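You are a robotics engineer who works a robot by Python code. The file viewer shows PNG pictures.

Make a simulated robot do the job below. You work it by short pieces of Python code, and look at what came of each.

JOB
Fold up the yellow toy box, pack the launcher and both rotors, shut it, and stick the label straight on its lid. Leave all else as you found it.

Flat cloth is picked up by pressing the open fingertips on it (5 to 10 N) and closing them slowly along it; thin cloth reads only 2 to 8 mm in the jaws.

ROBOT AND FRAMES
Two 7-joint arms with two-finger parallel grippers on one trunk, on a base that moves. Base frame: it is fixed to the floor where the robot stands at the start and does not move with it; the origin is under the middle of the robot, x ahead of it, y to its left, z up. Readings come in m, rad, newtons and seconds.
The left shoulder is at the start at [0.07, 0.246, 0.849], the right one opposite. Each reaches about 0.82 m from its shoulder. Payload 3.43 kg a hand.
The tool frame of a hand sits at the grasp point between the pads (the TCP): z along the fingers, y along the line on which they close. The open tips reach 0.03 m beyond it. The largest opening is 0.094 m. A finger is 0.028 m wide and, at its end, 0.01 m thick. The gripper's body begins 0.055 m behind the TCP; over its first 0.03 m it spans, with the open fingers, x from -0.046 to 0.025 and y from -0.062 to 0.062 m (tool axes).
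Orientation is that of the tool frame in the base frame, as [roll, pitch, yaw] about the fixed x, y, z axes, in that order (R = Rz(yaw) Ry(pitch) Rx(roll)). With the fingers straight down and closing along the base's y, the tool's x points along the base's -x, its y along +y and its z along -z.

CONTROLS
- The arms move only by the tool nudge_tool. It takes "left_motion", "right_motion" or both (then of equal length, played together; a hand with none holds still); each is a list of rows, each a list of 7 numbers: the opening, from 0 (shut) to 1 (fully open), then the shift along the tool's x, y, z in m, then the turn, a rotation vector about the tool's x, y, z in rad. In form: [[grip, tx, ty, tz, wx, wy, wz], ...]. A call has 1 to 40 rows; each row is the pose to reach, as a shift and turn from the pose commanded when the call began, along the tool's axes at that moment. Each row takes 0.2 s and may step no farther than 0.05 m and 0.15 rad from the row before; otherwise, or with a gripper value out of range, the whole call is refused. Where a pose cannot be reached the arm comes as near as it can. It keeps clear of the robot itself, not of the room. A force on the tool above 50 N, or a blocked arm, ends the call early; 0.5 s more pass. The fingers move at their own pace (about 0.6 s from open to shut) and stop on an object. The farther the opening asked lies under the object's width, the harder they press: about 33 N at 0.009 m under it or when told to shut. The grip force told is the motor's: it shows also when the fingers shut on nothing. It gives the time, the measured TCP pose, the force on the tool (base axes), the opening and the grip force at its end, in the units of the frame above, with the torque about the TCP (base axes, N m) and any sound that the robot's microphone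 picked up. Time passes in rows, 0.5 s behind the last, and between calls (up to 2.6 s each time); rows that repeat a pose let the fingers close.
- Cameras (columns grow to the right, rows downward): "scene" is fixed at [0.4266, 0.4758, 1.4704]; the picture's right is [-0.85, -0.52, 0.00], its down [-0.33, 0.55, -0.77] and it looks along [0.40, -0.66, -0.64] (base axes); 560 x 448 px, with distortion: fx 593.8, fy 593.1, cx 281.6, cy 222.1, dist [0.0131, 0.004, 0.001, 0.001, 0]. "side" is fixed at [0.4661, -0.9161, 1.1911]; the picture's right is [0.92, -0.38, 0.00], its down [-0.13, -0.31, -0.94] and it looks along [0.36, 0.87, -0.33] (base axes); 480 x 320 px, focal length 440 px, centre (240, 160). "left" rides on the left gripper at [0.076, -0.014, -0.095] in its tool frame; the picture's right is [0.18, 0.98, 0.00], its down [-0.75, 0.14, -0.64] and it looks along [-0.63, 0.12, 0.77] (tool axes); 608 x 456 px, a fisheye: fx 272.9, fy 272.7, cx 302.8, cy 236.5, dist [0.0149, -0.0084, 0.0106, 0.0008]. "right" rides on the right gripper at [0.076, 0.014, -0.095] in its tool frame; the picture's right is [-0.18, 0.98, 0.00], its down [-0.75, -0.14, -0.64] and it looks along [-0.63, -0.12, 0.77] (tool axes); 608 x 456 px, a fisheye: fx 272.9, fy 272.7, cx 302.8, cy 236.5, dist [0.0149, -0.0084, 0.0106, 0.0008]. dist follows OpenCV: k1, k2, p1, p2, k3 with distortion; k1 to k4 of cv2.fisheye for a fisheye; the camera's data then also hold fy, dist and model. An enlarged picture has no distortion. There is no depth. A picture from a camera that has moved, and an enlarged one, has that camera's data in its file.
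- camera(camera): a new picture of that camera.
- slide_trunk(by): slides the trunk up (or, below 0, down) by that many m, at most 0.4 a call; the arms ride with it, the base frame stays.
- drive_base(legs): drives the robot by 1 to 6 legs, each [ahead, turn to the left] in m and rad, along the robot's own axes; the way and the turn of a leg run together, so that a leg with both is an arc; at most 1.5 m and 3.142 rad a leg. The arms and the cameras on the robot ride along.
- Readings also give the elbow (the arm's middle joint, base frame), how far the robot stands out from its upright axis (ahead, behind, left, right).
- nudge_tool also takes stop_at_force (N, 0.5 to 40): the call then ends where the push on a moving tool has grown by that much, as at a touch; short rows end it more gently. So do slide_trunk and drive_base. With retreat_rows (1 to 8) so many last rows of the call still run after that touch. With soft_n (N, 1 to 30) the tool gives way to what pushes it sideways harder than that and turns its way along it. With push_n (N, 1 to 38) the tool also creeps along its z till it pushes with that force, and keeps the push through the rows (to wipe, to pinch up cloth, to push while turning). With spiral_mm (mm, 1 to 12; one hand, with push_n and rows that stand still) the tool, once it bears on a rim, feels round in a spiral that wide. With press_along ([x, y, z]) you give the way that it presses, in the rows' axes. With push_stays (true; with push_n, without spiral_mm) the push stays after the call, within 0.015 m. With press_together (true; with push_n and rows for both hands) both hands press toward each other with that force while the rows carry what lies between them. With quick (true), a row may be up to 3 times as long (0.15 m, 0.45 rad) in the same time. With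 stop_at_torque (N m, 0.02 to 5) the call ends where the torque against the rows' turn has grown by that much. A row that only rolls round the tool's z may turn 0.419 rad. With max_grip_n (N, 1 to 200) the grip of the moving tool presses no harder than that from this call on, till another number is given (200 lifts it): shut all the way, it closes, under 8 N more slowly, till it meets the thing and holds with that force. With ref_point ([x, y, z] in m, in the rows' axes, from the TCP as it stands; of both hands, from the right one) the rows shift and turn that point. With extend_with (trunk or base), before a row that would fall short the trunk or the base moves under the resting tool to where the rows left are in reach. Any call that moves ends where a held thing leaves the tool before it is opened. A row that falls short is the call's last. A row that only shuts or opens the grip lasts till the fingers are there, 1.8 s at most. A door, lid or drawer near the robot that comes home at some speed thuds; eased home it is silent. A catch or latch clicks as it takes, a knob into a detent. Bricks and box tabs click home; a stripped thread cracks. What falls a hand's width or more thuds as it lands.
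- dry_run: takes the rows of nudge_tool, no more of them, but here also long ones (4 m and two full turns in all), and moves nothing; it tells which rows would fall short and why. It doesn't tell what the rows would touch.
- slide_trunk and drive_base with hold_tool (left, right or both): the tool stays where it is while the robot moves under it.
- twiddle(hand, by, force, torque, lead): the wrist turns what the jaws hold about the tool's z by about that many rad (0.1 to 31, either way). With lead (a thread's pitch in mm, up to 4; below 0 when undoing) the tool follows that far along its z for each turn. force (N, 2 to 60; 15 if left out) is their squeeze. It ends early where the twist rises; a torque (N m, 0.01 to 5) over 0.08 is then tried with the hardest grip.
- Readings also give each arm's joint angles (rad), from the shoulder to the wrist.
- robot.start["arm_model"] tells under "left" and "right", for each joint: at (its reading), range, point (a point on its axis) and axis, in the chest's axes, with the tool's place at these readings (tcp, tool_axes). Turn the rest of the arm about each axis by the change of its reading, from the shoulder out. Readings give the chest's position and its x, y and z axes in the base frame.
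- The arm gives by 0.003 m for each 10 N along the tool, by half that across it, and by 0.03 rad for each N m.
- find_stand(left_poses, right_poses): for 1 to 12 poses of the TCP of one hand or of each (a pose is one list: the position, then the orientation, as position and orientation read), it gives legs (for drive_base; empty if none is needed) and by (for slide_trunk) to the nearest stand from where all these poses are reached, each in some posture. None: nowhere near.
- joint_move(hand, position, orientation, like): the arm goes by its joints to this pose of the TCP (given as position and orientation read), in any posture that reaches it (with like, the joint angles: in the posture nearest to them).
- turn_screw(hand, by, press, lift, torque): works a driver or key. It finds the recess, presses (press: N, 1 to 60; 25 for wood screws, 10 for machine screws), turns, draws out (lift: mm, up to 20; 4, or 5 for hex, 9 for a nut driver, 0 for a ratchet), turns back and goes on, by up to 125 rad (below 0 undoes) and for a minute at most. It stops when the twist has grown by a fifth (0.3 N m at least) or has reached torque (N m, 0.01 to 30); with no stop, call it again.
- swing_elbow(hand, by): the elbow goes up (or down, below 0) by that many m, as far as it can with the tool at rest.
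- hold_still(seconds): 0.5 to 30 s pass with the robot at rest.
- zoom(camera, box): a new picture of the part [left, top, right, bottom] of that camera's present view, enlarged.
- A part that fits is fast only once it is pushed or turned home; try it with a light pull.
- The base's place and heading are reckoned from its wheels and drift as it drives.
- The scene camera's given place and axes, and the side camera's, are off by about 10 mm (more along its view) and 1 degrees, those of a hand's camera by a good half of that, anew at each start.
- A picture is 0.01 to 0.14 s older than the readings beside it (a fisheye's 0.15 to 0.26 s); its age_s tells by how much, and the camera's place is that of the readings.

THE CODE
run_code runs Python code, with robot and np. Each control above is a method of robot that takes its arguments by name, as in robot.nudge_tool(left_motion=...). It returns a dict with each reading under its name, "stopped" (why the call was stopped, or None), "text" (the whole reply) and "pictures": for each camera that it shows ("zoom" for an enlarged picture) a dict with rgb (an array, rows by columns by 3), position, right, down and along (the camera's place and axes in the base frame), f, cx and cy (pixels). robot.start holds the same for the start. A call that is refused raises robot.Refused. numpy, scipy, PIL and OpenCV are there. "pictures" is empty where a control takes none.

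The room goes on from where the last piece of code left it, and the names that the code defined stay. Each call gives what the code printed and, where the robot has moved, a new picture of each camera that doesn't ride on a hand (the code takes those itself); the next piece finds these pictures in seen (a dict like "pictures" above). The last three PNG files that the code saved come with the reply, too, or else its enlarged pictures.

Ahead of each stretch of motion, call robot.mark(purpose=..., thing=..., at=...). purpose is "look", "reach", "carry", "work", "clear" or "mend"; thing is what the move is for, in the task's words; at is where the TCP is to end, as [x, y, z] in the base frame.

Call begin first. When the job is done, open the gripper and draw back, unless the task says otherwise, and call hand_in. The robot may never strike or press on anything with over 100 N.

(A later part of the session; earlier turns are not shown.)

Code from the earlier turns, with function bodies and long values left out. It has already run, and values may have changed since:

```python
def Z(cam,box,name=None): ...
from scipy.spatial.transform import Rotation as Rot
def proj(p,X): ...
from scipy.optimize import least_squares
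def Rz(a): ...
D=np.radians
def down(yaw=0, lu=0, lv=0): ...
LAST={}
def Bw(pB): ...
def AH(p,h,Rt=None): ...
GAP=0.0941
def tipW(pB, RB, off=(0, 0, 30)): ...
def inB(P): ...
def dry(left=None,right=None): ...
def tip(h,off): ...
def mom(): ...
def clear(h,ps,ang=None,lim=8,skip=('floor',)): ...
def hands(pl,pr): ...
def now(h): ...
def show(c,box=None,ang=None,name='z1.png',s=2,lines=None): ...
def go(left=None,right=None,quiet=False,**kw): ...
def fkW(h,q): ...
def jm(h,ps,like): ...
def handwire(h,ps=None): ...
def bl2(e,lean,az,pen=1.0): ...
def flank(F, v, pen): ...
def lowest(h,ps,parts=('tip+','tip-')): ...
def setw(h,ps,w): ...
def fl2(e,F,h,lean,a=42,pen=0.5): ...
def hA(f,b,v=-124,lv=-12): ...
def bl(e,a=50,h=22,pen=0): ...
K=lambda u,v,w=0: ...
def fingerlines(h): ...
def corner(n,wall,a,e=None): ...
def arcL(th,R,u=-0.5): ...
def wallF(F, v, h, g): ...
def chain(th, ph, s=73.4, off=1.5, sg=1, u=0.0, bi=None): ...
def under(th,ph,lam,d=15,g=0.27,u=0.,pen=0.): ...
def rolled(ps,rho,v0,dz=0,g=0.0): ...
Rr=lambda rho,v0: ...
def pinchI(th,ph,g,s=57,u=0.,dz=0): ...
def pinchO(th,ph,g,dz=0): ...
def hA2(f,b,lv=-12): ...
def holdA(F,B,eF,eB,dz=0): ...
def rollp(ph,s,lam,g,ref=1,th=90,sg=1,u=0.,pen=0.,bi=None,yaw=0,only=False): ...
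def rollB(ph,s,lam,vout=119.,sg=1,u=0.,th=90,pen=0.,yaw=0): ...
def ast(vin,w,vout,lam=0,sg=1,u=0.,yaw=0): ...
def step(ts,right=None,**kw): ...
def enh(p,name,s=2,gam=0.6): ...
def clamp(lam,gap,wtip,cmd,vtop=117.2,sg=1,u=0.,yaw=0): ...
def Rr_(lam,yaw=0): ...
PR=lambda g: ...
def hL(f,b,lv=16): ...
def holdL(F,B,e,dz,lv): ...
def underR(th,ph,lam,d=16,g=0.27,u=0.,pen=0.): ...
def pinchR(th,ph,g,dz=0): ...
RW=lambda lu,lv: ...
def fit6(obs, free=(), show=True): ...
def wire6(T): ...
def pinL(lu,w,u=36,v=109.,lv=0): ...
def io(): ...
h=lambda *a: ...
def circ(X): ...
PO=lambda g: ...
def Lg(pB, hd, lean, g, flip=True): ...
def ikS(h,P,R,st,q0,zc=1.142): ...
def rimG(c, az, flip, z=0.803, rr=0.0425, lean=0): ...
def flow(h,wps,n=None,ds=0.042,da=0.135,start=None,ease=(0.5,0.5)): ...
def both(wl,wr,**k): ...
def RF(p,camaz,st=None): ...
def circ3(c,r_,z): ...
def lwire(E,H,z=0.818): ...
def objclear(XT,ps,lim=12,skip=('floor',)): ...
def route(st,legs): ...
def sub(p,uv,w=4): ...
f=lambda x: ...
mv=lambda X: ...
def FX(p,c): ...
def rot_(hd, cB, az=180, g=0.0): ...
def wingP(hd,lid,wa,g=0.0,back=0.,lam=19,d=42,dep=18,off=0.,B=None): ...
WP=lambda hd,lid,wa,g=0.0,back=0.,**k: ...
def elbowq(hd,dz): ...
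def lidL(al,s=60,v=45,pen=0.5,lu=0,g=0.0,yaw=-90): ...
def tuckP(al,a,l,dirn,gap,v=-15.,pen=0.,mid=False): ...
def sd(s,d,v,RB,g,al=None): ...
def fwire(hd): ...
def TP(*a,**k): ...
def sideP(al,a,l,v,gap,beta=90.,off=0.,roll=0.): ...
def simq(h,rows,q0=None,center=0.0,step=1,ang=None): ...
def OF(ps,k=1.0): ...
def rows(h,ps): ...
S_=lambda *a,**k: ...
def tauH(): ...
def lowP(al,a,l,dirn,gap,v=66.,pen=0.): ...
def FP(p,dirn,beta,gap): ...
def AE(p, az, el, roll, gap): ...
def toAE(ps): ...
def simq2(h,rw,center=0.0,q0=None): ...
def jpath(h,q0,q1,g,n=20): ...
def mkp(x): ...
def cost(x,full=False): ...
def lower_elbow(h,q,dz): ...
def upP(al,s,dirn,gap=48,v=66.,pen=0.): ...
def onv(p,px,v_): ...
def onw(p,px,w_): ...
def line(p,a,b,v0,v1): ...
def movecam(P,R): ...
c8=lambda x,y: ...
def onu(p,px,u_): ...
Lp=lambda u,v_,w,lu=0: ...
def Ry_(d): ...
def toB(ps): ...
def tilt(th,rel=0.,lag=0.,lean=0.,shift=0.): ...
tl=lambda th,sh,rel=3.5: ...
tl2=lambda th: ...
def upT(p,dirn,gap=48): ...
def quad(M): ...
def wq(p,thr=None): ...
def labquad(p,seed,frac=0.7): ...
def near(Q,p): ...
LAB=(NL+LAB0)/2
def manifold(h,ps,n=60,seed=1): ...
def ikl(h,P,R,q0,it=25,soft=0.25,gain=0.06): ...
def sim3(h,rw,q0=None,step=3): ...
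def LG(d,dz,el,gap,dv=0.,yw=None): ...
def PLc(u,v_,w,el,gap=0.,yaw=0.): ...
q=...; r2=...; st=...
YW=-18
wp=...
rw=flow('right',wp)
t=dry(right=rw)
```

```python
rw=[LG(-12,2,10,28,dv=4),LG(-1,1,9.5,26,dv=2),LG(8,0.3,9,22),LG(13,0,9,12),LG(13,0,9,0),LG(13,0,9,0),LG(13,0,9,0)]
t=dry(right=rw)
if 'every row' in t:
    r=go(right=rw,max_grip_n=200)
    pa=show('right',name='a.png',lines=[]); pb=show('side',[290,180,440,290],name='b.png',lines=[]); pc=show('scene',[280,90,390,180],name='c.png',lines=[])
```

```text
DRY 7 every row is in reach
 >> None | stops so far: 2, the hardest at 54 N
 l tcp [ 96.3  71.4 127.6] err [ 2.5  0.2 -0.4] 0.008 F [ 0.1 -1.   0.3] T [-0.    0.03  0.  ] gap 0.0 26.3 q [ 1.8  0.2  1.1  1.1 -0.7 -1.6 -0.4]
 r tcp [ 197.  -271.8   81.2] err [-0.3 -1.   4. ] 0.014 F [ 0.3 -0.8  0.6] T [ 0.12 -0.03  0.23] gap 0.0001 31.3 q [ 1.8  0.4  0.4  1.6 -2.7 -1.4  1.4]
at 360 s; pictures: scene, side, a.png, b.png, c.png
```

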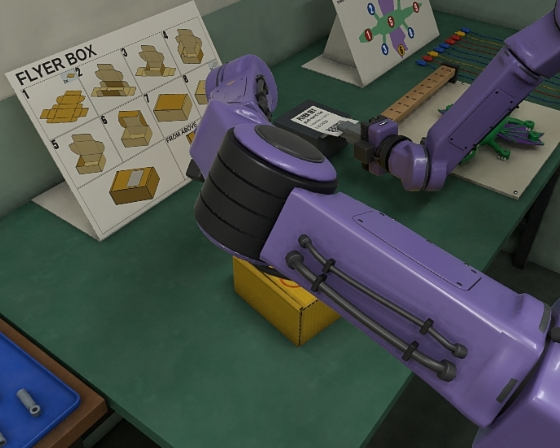

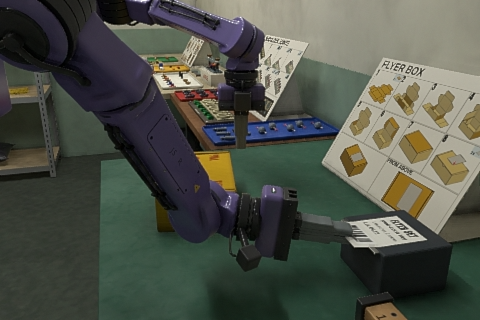

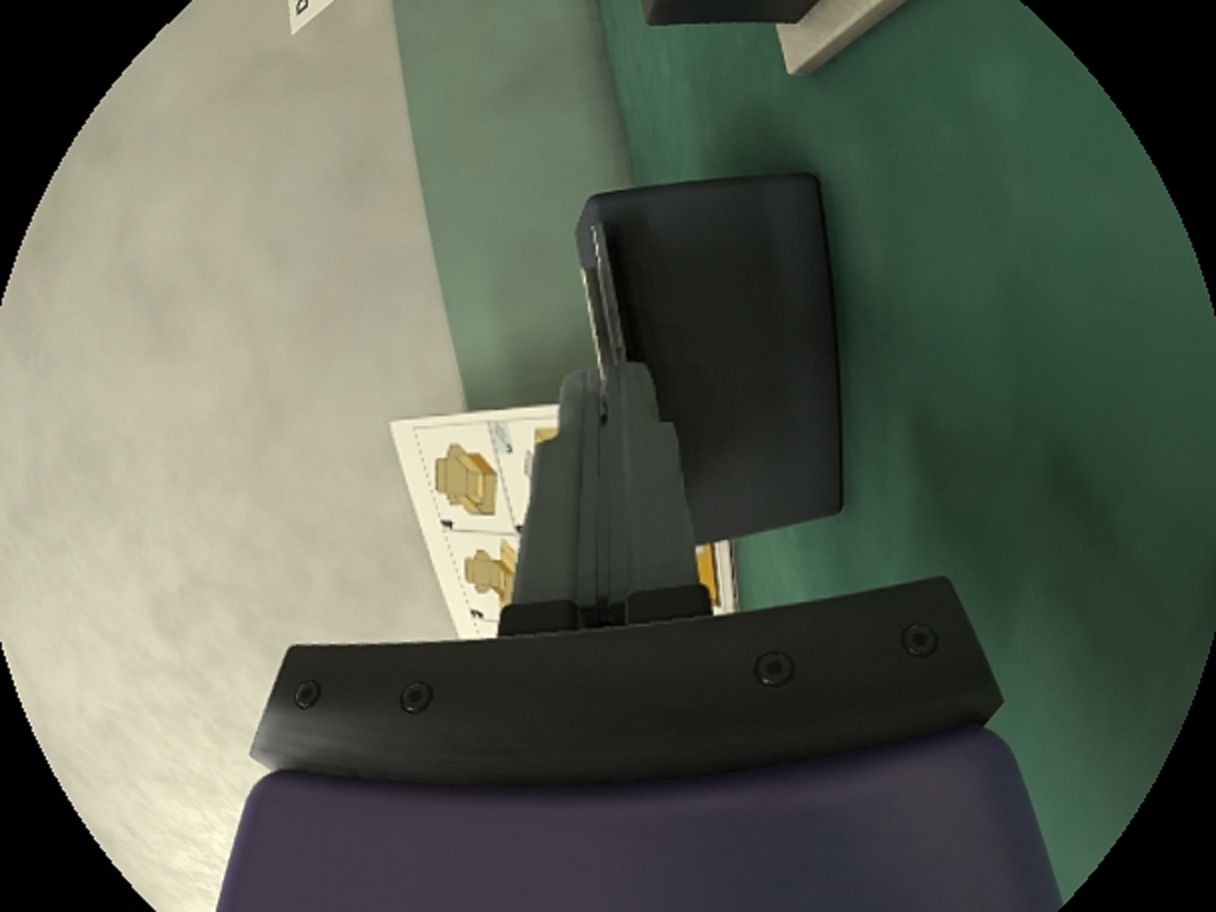

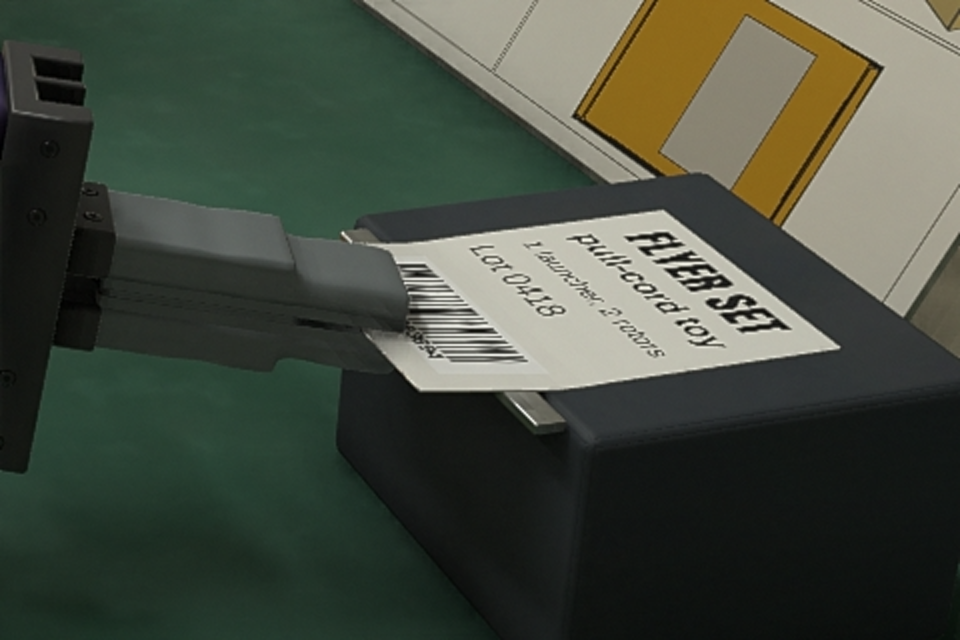

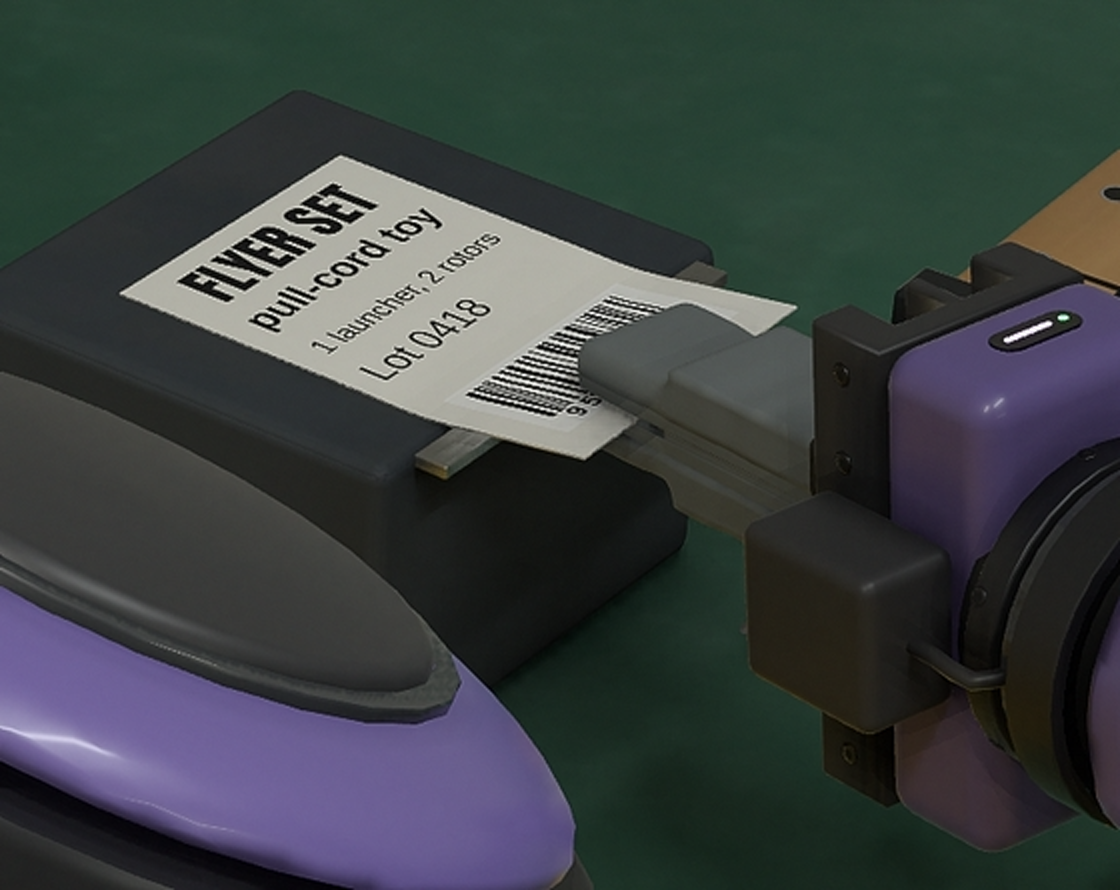

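```python
PG=now('right')
rw=flow('right',[LG(14,7,14,0),LG(16,18,20,0),LG(19,32,24,0),LG(22,46,26,0),LG(22,58,25,0)],ds=0.006,ease=(0.6,0.8)); t=dry(right=rw)
if 'every row' in t:
    robot.mark(purpose="work",thing="label: peel it off the dispenser",at=rw[-1][0].tolist())
    r=go(right=rw,stop_at_force=12); print(r.get('heard'))
    pa=show('right',name='a.png',lines=[]); pb=show('side',[290,160,440,290],name='b.png',lines=[]); pc=show('scene',[280,70,400,180],name='c.png',lines=[])
```

```text
DRY 13 every row is in reach
 >> None | stops so far: 2, the hardest at 54 N
 l tcp [ 96.4  71.4 127.4] err [ 2.6  0.2 -0.6] 0.008 F [-0.9  0.2  0. ] T [ 0.01  0.01 -0.01] gap 0.0 25.5 q [ 1.8  0.2  1.1  1.1 -0.7 -1.6 -0.4]
 r tcp [ 207.3 -269.1  143.8] err [-1.1 -0.3  1. ] 0.01 F [-0.  -0.5  0.7] T [-0.02  0.03 -0.01] gap 0.0001 30.6 q [ 2.1  0.3  0.3  1.7 -2.5 -0.9  1. ]
None
at 363 s; pictures: scene, side, a.png, b.png, c.png
```

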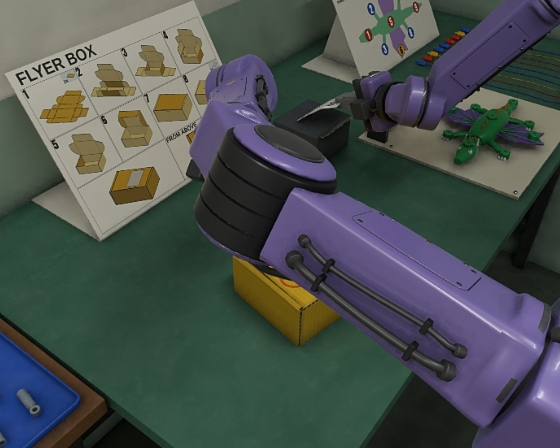

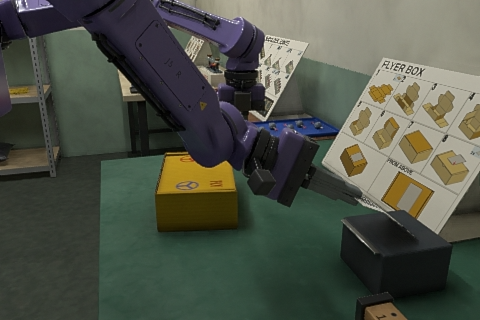

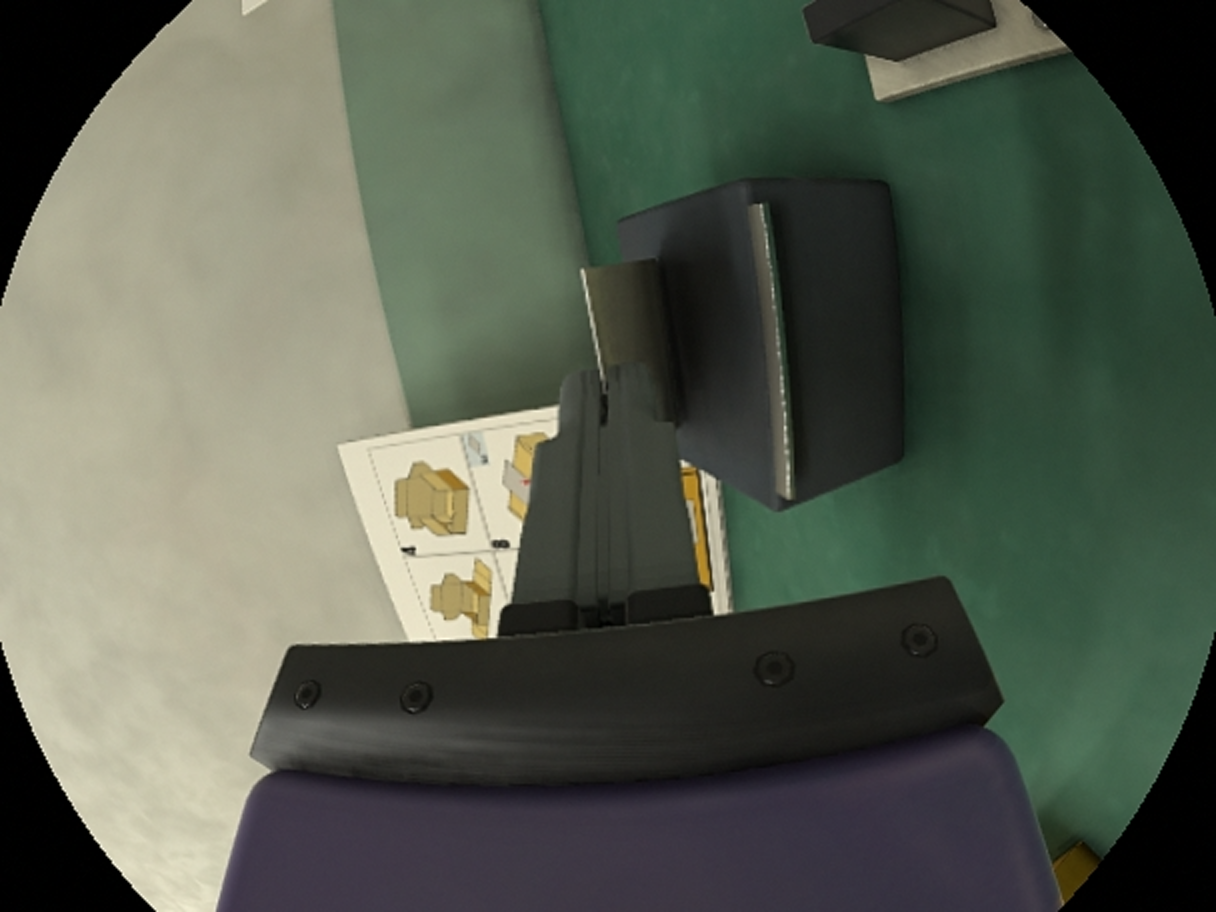

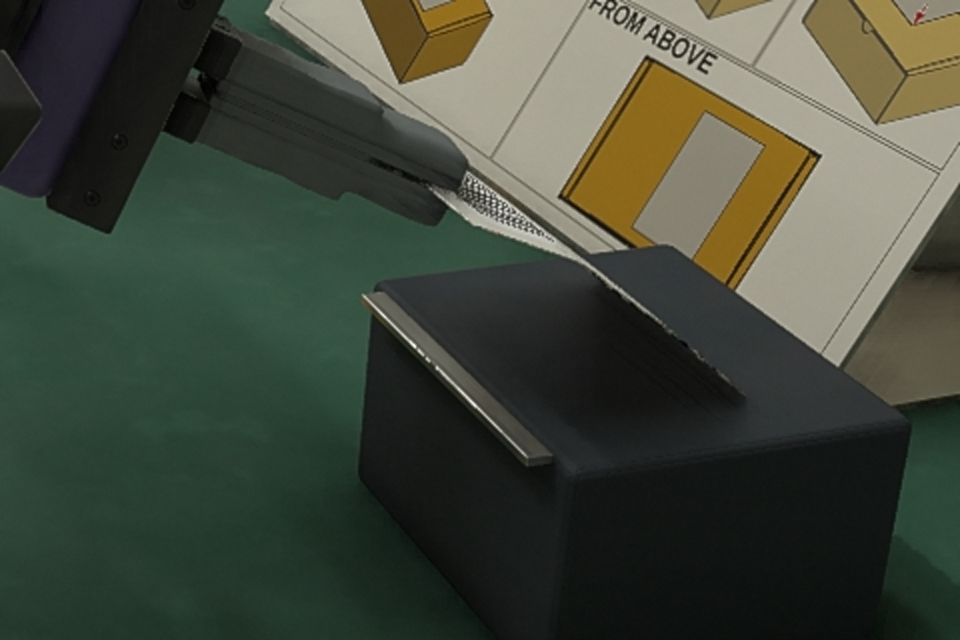

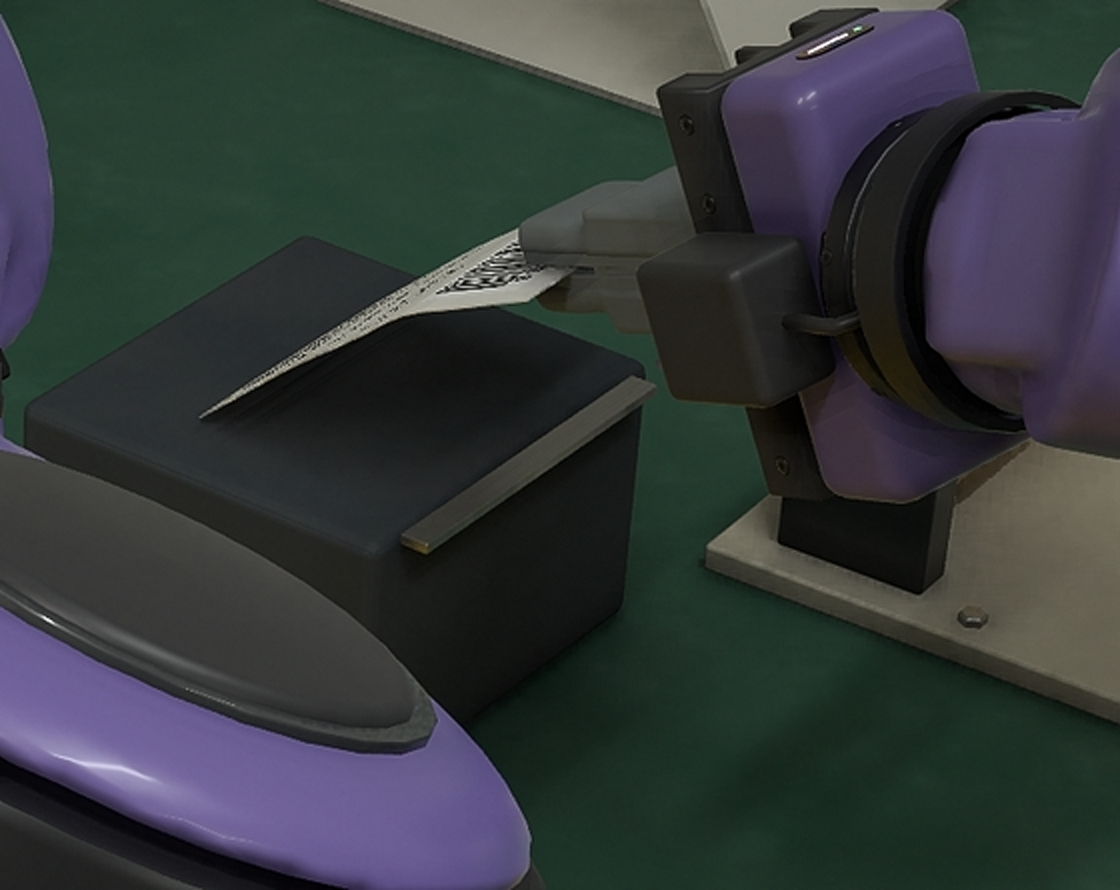

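```python
wr=[LG(18,85,19,0)+(0.02,),LG(-10,100,14,0,dv=15),PLc(70,-170,170,11,yaw=5),PLc(-45,-20,150,10)]
rr=flow('right',wr,ds=0.036,ease=(0.5,0.4)); 
ll=flow('left',[Lp(85,60,135),Lp(42,0,165)],n=len(rr))
print(len(rr),[hands(a,b) for a,b in zip(ll,rr)]); t=dry(ll,rr); sim3('right',rr,step=4); sim3('left',ll,step=20)
if 'every row' in t:
    robot.mark(purpose="carry",thing="label to the lid of the yellow toy box",at=PLc(-45,-20,90,8)[0].tolist())
    r=go(ll,rr)
    pl_=show('left',name='a.png',lines=[]); pb=show('side',[130,100,270,245],name='b.png',lines=[]); pa=show('right',name='c.png',lines=[])
```

```text
14 [213.0, 213.7, 206.2, 194.0, 177.7, 158.7, 140.9, 123.8, 105.3, 90.2, 78.4, 70.7, 68.1, 71.2]
DRY 14 every row is in reach
   0 [ 2.15  0.34  0.33  1.67 -2.49 -0.94  1.02] 0.0 0.03 [-161. -359.  470.]
   4 [ 2.21  0.39  0.44  2.05 -2.36 -1.54  1.31] 0.0 0.2 [-171. -370.  483.]
   8 [ 2.07  0.18  0.72  2.17 -1.83 -2.15  1.64] 0.0 0.16 [-148. -304.  461.]
   12 [ 1.99 -0.25  0.9   1.97 -1.23 -2.5   1.99] 0.0 0.16 [-162. -176.  436.]
   13 [ 1.96 -0.28  0.92  1.93 -1.18 -2.55  2.02] 0.0 0.05 [-164. -167.  429.]
   0 [ 1.82  0.22  1.07  1.12 -0.69 -1.55 -0.42] 0.0 0.02 [-173.  260.  400.]
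   13 [ 1.98  0.16  1.11  1.29 -0.58 -1.6  -0.2 ] 0.0 0.02 [-183.  241.  446.]
 >> None | stops so far: 2, the hardest at 54 N
 l tcp [ 43.7  -0.1 196.5] err [ 1.7 -0.1  1.5] 0.007 F [-0.2  0.   0.1] T [-0.01 -0.01 -0.01] gap 0.0 26.1 q [ 2.   0.2  1.1  1.3 -0.6 -1.6 -0.2]
 r tcp [-72.8 -12.  156.1] err [ 0.3 -1.3  1.1] 0.012 F [-0.3 -0.2 -1.1] T [-0.01  0.02  0.  ] gap 0.0001 30.6 q [ 2.  -0.3  0.9  1.9 -1.2 -2.4  2. ]
at 366 s; pictures: scene, side, a.png, b.png, c.png
```

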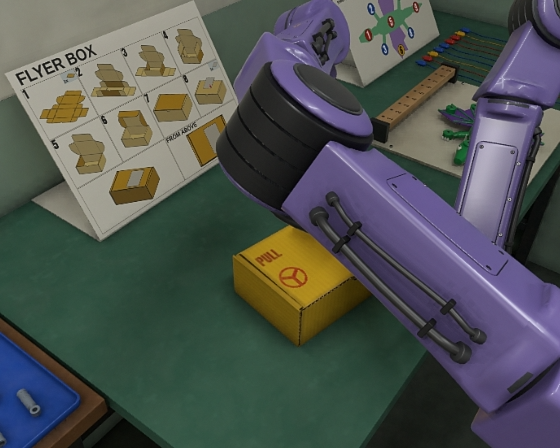

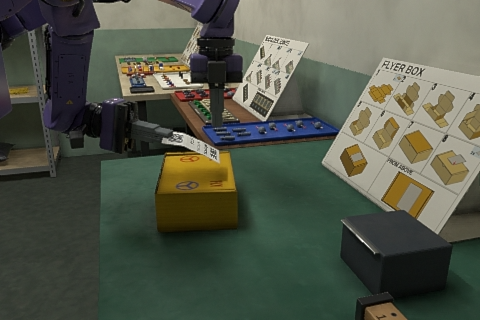

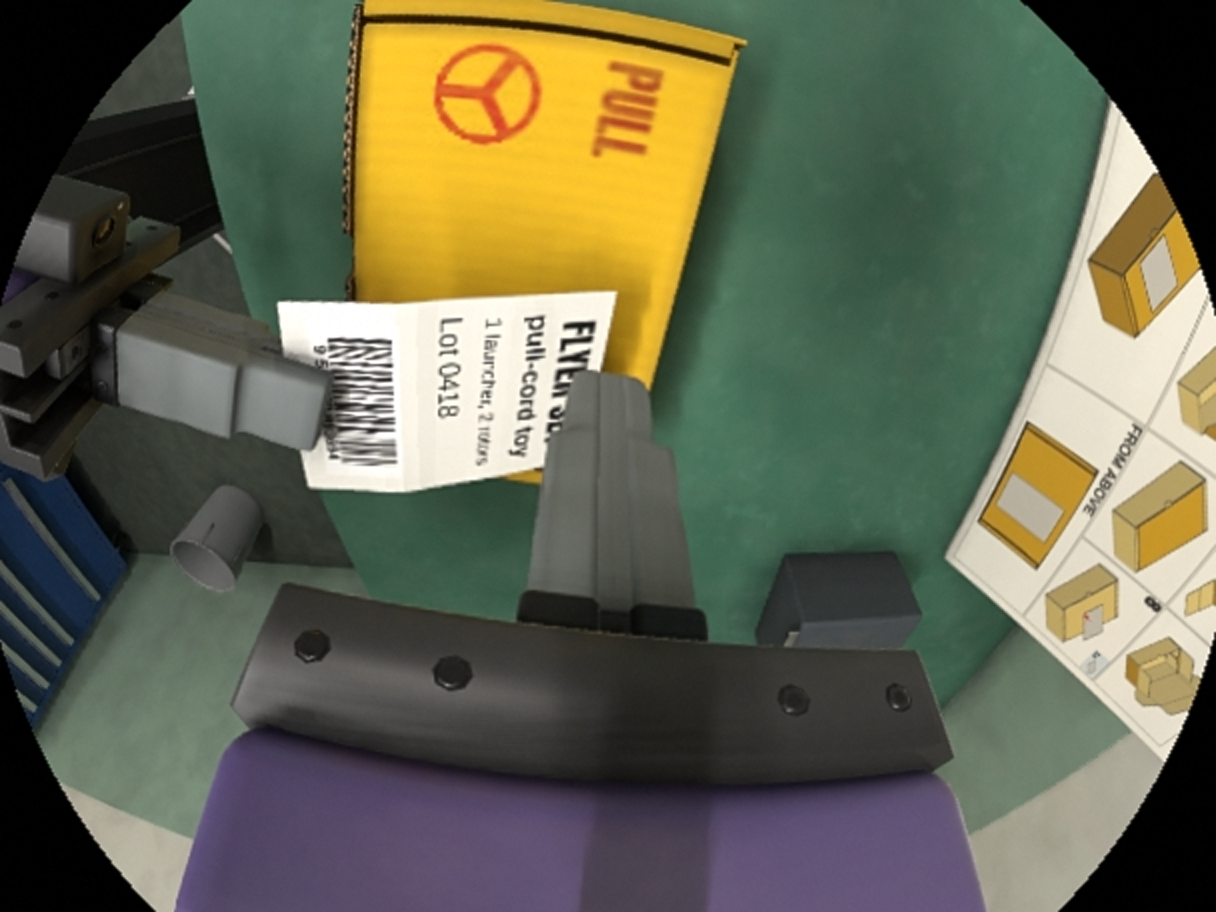

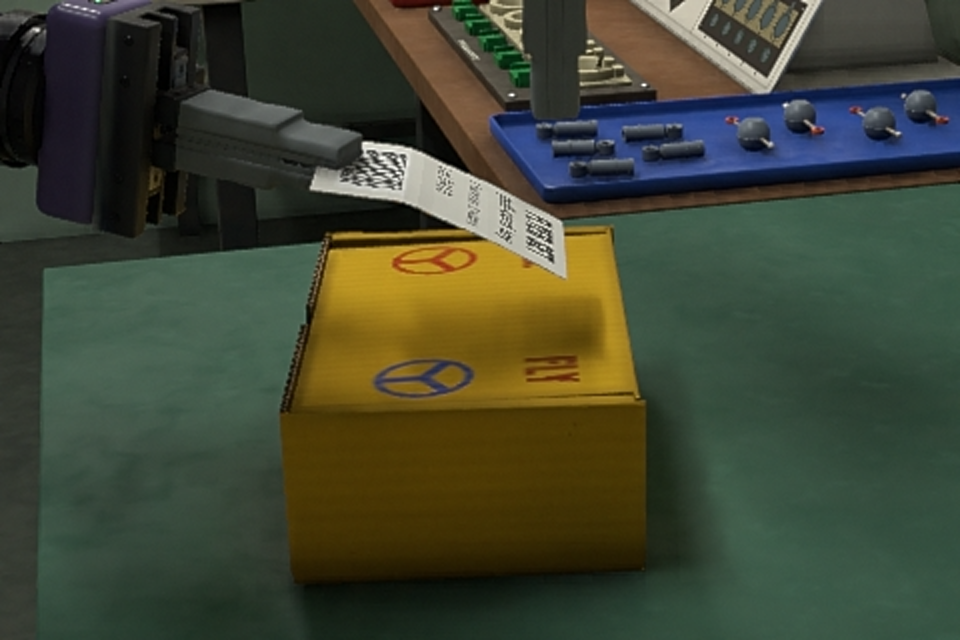

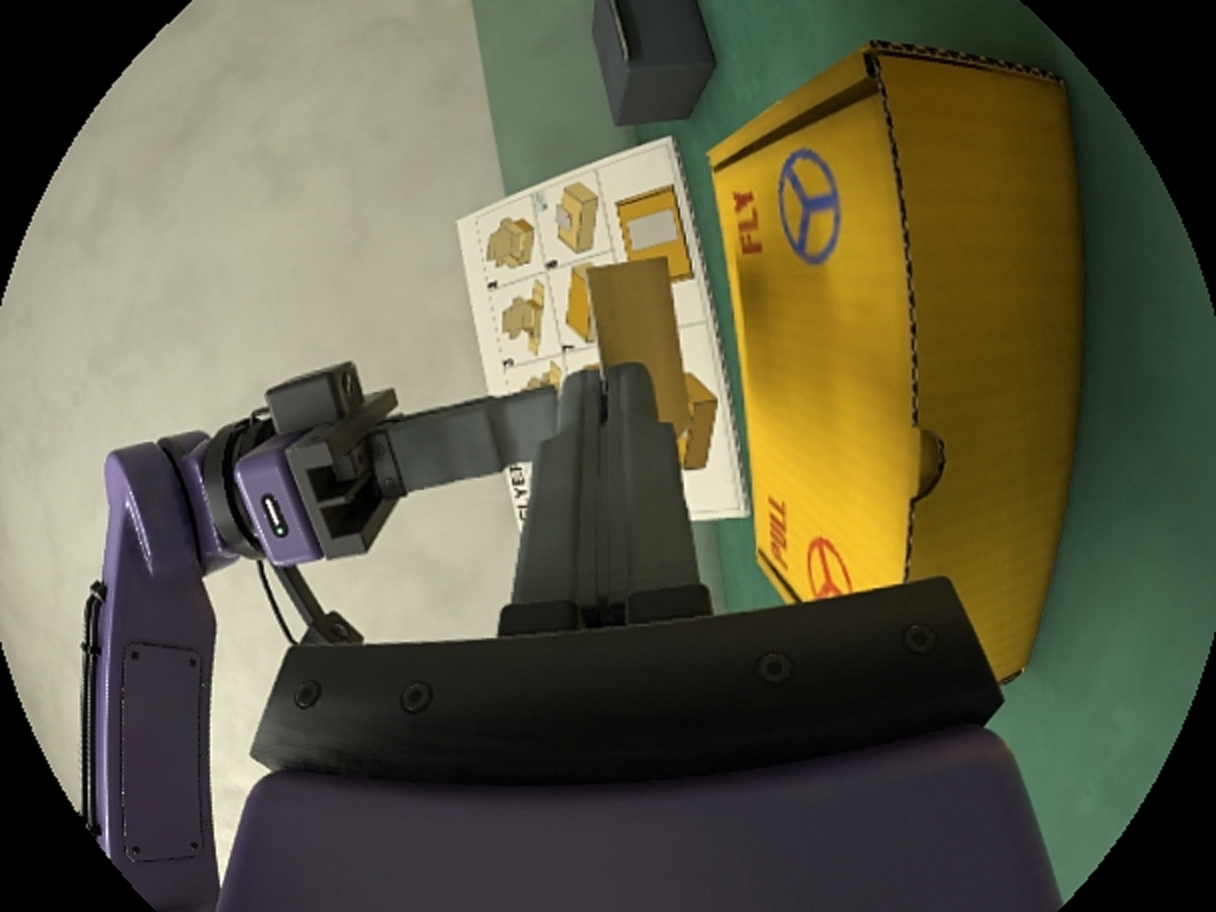

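```python
zA=AH(Z('left',[125,110,335,265]),'left'); enh(zA,'a.png',2,0.8)
zB=FX(Z('side',[150,125,245,200]),'side'); enh(zB,'b.png',2,0.7)
zC=AH(Z('left',[160,0,390,200]),'left'); enh(zC,'c.png',2,0.8)
```

```text
at 366 s; pictures: a.png, b.png, c.png
```

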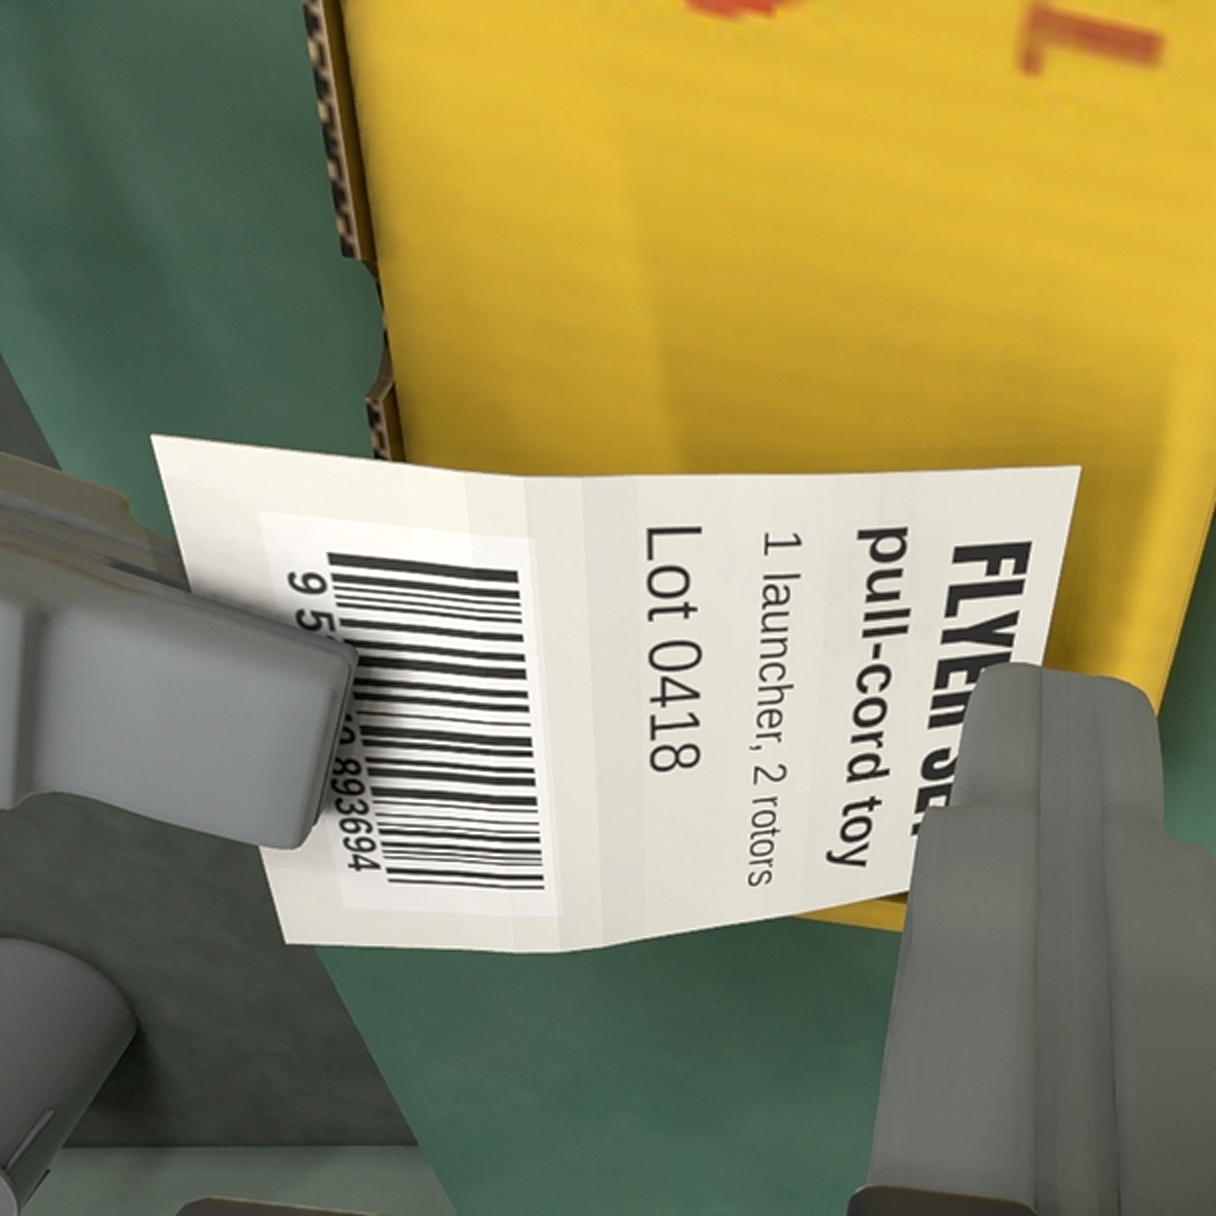

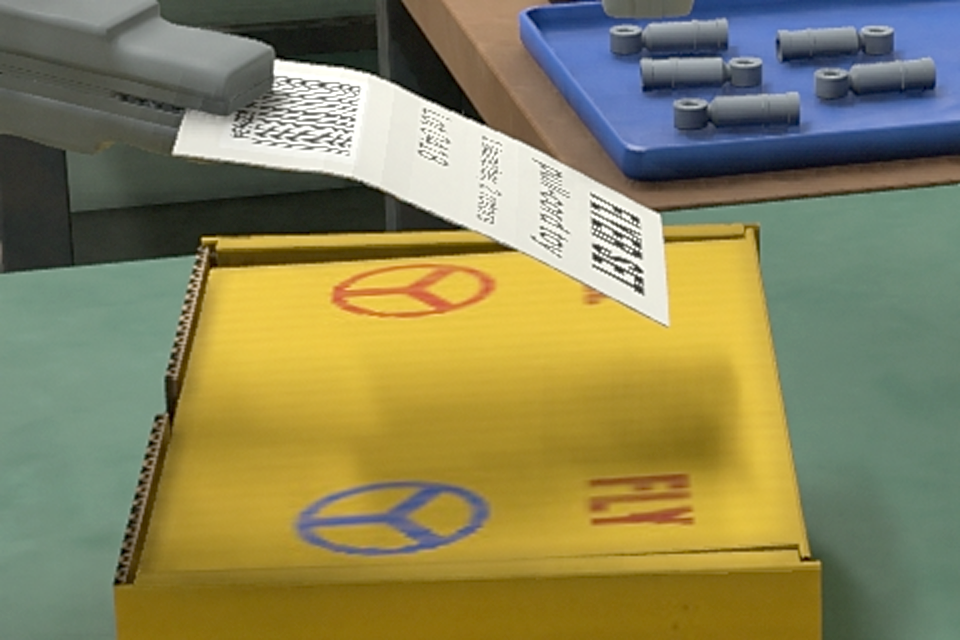

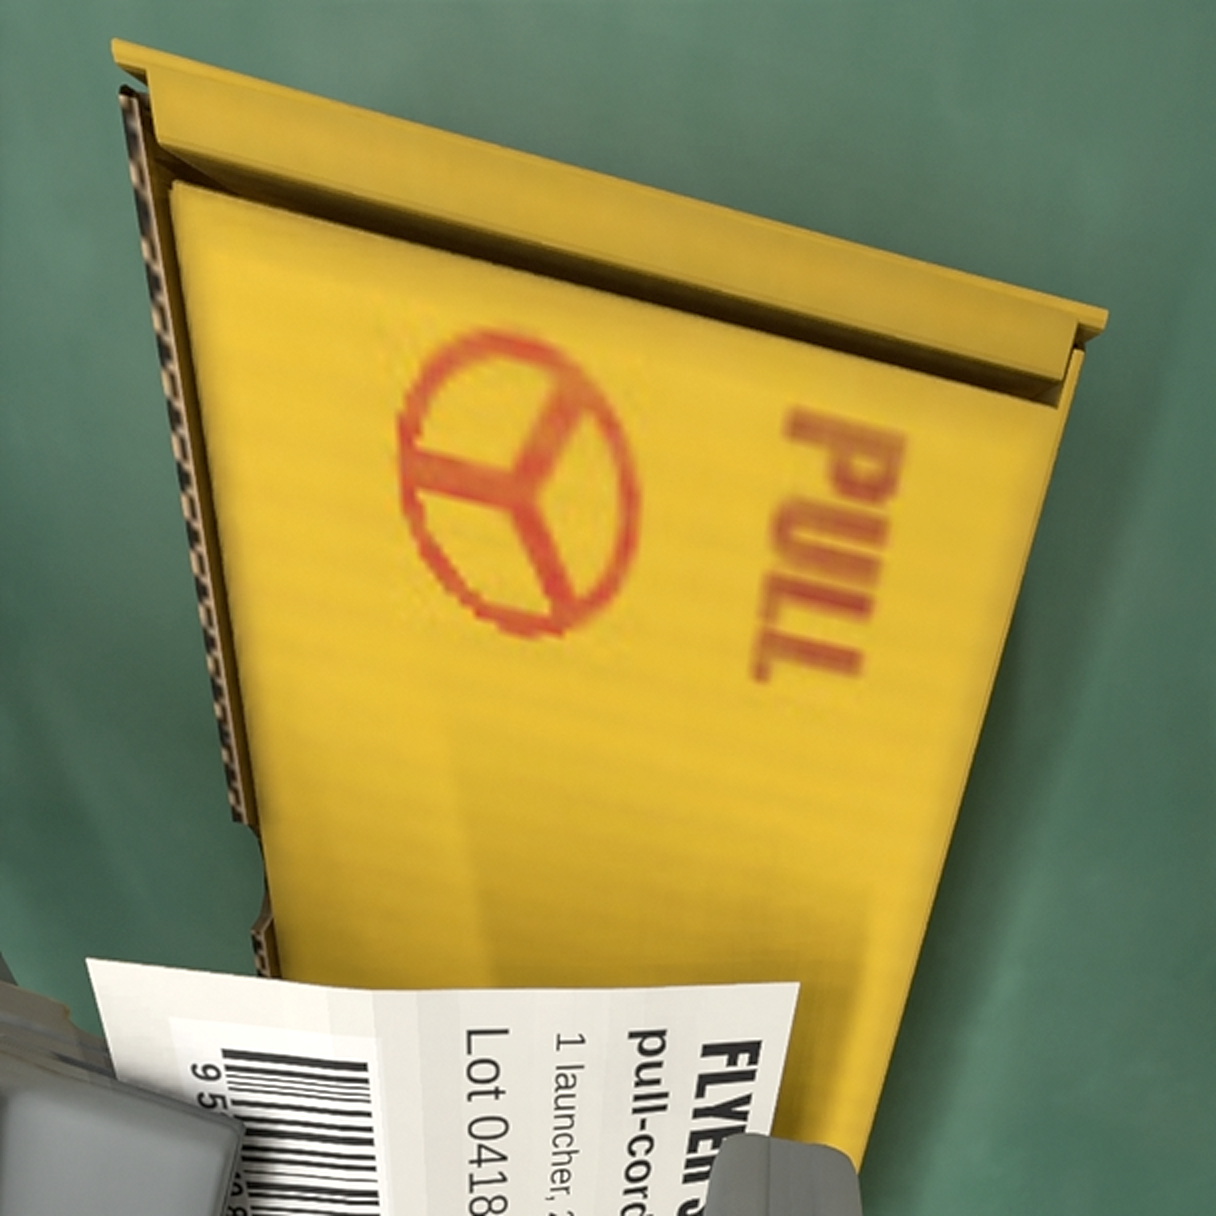

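```python
def labpts(x):
    c,yaw,pit,rol,h1,h2=x[:3],*x[3:8]; R=Rz(D(yaw))@Ry_(pit)@Rot.from_rotvec([D(rol),0,0]).as_matrix(); S=115/3; out={}; p=np.array(c,float)
    for k,hh in enumerate((0,h1,h2,None)):
        out['L%d'%k]=p+R@[0,37.7,0]; out['R%d'%k]=p-R@[0,37.7,0]; out['C%d'%k]=p.copy()
        if hh is None: break
        R=R@Ry_(hh); p=p+R@[S,0,0]
    return out
def jfit(obs,x0,show=True):
    cams=list(dict.fromkeys(o[0] for o in obs))
    def g(x):
        P=labpts(x[:8]); b=x[8:11]; P.update(FL=(-73,x[11],74.3),BL=(73,x[11],74.3),FR=(-73,-x[11],74.3),BR=(73,-x[11],74.3),NL=(x[12],11,73),NR=(x[12],-11,73),red=(x[13],x[14],x[17]),blue=(x[15],x[16],x[17]))
        r_=[]
        for cn,p,n,uv in obs:
            k=18+6*cams.index(cn); q=dict(p); M=Rot.from_rotvec(np.radians(x[k:k+3])).as_matrix(); q['position']=p['position']+x[k+3:k+6]/1000
            for a in('right','down','along'): q[a]=M@p[a]
            X=Bw(Rz(D(b[2]))@np.array(P[n],float)+[b[0],b[1],0]); e=(proj(q,X)[0]-(np.array(uv)-0.5)/2); d=np.linalg.norm(X-q['position'])
            r_.append(e*d/p['f']*1000/(1.5 if n in('L1','R1') else 0.5))
        pr=[x[18+6*i:21+6*i]/0.4 for i in range(len(cams))]+[x[21+6*i:24+6*i]/(4 if c_ in('side','scene') else 2) for i,c_ in enumerate(cams)]
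        return np.r_[np.concatenate(r_),np.concatenate(pr),(x[11]-113.5)/1,(x[12]+73)/2,(x[17]-72.5)/1,(x[13:17]-[-20,70,-20,-70])/50,(x[7]-x0[7])/5,(x[6]-x0[6])/20]
    s=least_squares(g,np.r_[x0,0,0,0,113.5,-73,-20,70,-20,-70,72.5,np.zeros(6*len(cams))]); cov=np.linalg.inv(s.jac.T@s.jac); sd_=np.sqrt(np.diag(cov))
    if show: print('label',s.x[:8].round(2),'sd',sd_[:8].round(2),'\nbox',s.x[8:18].round(2),'\ncams',cams,s.x[18:].round(1),'\nres',(s.fun[:2*len(obs)]/2).round(1))
    return s.x
obs=[('left',zA,'L0',(151,434)),('left',zA,'R0',(286,942)),('left',zA,'L3',(1080,466)),('left',zA,'L1',(525,476)),('left',zA,'R1',(560,952)),('left',zA,'NL',(342,257)),('left',zA,'NR',(367,397)),
('left',zC,'FL',(111,44)),('left',zC,'BL',(1108,314)),('left',zC,'red',(519,490)),
('side',zB,'FL',(202,238)),('side',zB,'BL',(760,226)),('side',zB,'FR',(115,587)),('side',zB,'BR',(821,563)),('side',zB,'R0',(172,153)),('side',zB,'R3',(669,325)),('side',zB,'L3',(660,212)),('side',zB,'R1',(360,176)),('side',zB,'L1',(372,73)),('side',zB,'red',(413,291)),('side',zB,'blue',(392,517)),('side',zB,'NR',(156,415)),
('right',pa,'FR',(872,42)),('right',pa,'BR',(707,153)),('right',pa,'blue',(810,207)),('right',pa,'R0',(586,268)),('right',pa,'R3',(667,257)),('right',pa,'NR',(920,430)),('right',pa,'NL',(916,499))]
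X=jfit(obs,[-58,-20,152,0,10,0,18,4]); print({k:v_.round(1) for k,v_ in labpts(X[:8]).items()})
print('tip',tip('right',(0,0,30)))
```

```text
label [-61.   -24.12 152.16  -0.16   6.94   0.23  17.98   8.51] sd [0.43 0.39 0.43 0.23 1.21 0.39 3.2  4.58] 
box [  1.44   1.98   0.29 111.73 -73.88 -17.25  73.97 -17.72 -73.2   71.63] 
cams ['left', 'side', 'right'] [-0.1 -0.1  0.1  0.1 -0.7  2.3  0.1  0.1 -0.2  0.2 -0.6 -1.8 -0.1  0.2  0.2 -0.1  0.8  0.4] 
res [-0.4  0.3 -0.  -0.1  0.6  0.1 -0.2  0.3  0.1  0.2  0.3 -0.2 -0.2 -0.1  0.1  0.  -0.2 -0.1 -0.   0.   0.2  0.2 -0.2 -0.4 -0.  -0.1  0.1  0.2 -0.  -0.1  0.2
  0.1 -0.1  0.7 -0.5 -0.5 -0.3 -0.3  0.  -0.1 -0.1  0.   0.1 -0.2 -0.2 -0.2  0.3 -0.2 -0.2  0.   0.4  0.2 -0.2  0.2 -0.2 -0.7  0.1  0.8]
{'L0': array([-60.9,  13.6, 152.3]), 'R0': array([-61.1, -61.8, 152. ]), 'C0': array([-61. , -24.1, 152.2]), 'L1': array([-22.8,  13.5, 147.7]), 'R1': array([-23.1, -61.9, 147.4]), 'C1': array([-22.9, -24.2, 147.5]), 'L2': array([ 11.9,  13.4, 131.5]), 'R2': array([ 11.7, -62. , 131.2]), 'C2': array([ 11.8, -24.3, 131.4]), 'L3': array([ 43.9,  13.4, 110.4]), 'R3': array([ 43.7, -62. , 110.1]), 'C3': array([ 43.8, -24.3, 110.3])}
tip [-44.6413 -21.3118 151.4383]
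at 366 s; pictures: none, as the robot has not moved
```

```python
YC=0.45
rr=flow('right',[PLc(-35,-15.5,136,10,yaw=YC),PLc(-30.2,-14.1,118,10,yaw=YC)],ds=0.009,ease=(0.5,0.35)); ll=flow('left',[Lp(40,-10,135)],n=len(rr))
print([hands(a,b) for a,b in zip(ll,rr)]); t=dry(ll,rr)
if 'every row' in t:
    r=go(ll,rr)
    zA=AH(Z('left',[110,100,340,280]),'left'); enh(zA,'a.png',2,0.8)
    zB=FX(Z('side',[150,135,245,200]),'side'); enh(zB,'b.png',2,0.7)
    zC=AH(Z('left',[130,0,400,200]),'left'); enh(zC,'c.png',2,0.8)
```

```text
[68.5, 63.6, 60.0, 57.3, 55.5, 54.9]
DRY 6 every row is in reach
 >> None | stops so far: 2, the hardest at 54 N
 l tcp [ 43.2  -9.7 165.8] err [3.2 0.3 0.8] 0.007 F [0.  0.  0.2] T [ 0.04 -0.02  0.01] gap 0.0 25.7 q [ 1.9  0.1  1.1  1.3 -0.6 -1.6 -0.2]
 r tcp [-60.1  -5.  123.4] err [-1.7  0.1  0.4] 0.011 F [-0.5 -0.3 -0.3] T [ 0.   -0.01 -0.01] gap 0.0001 31.4 q [ 1.9 -0.4  0.8  1.8 -1.3 -2.4  2. ]
at 368 s; pictures: scene, side, a.png, b.png, c.png
```

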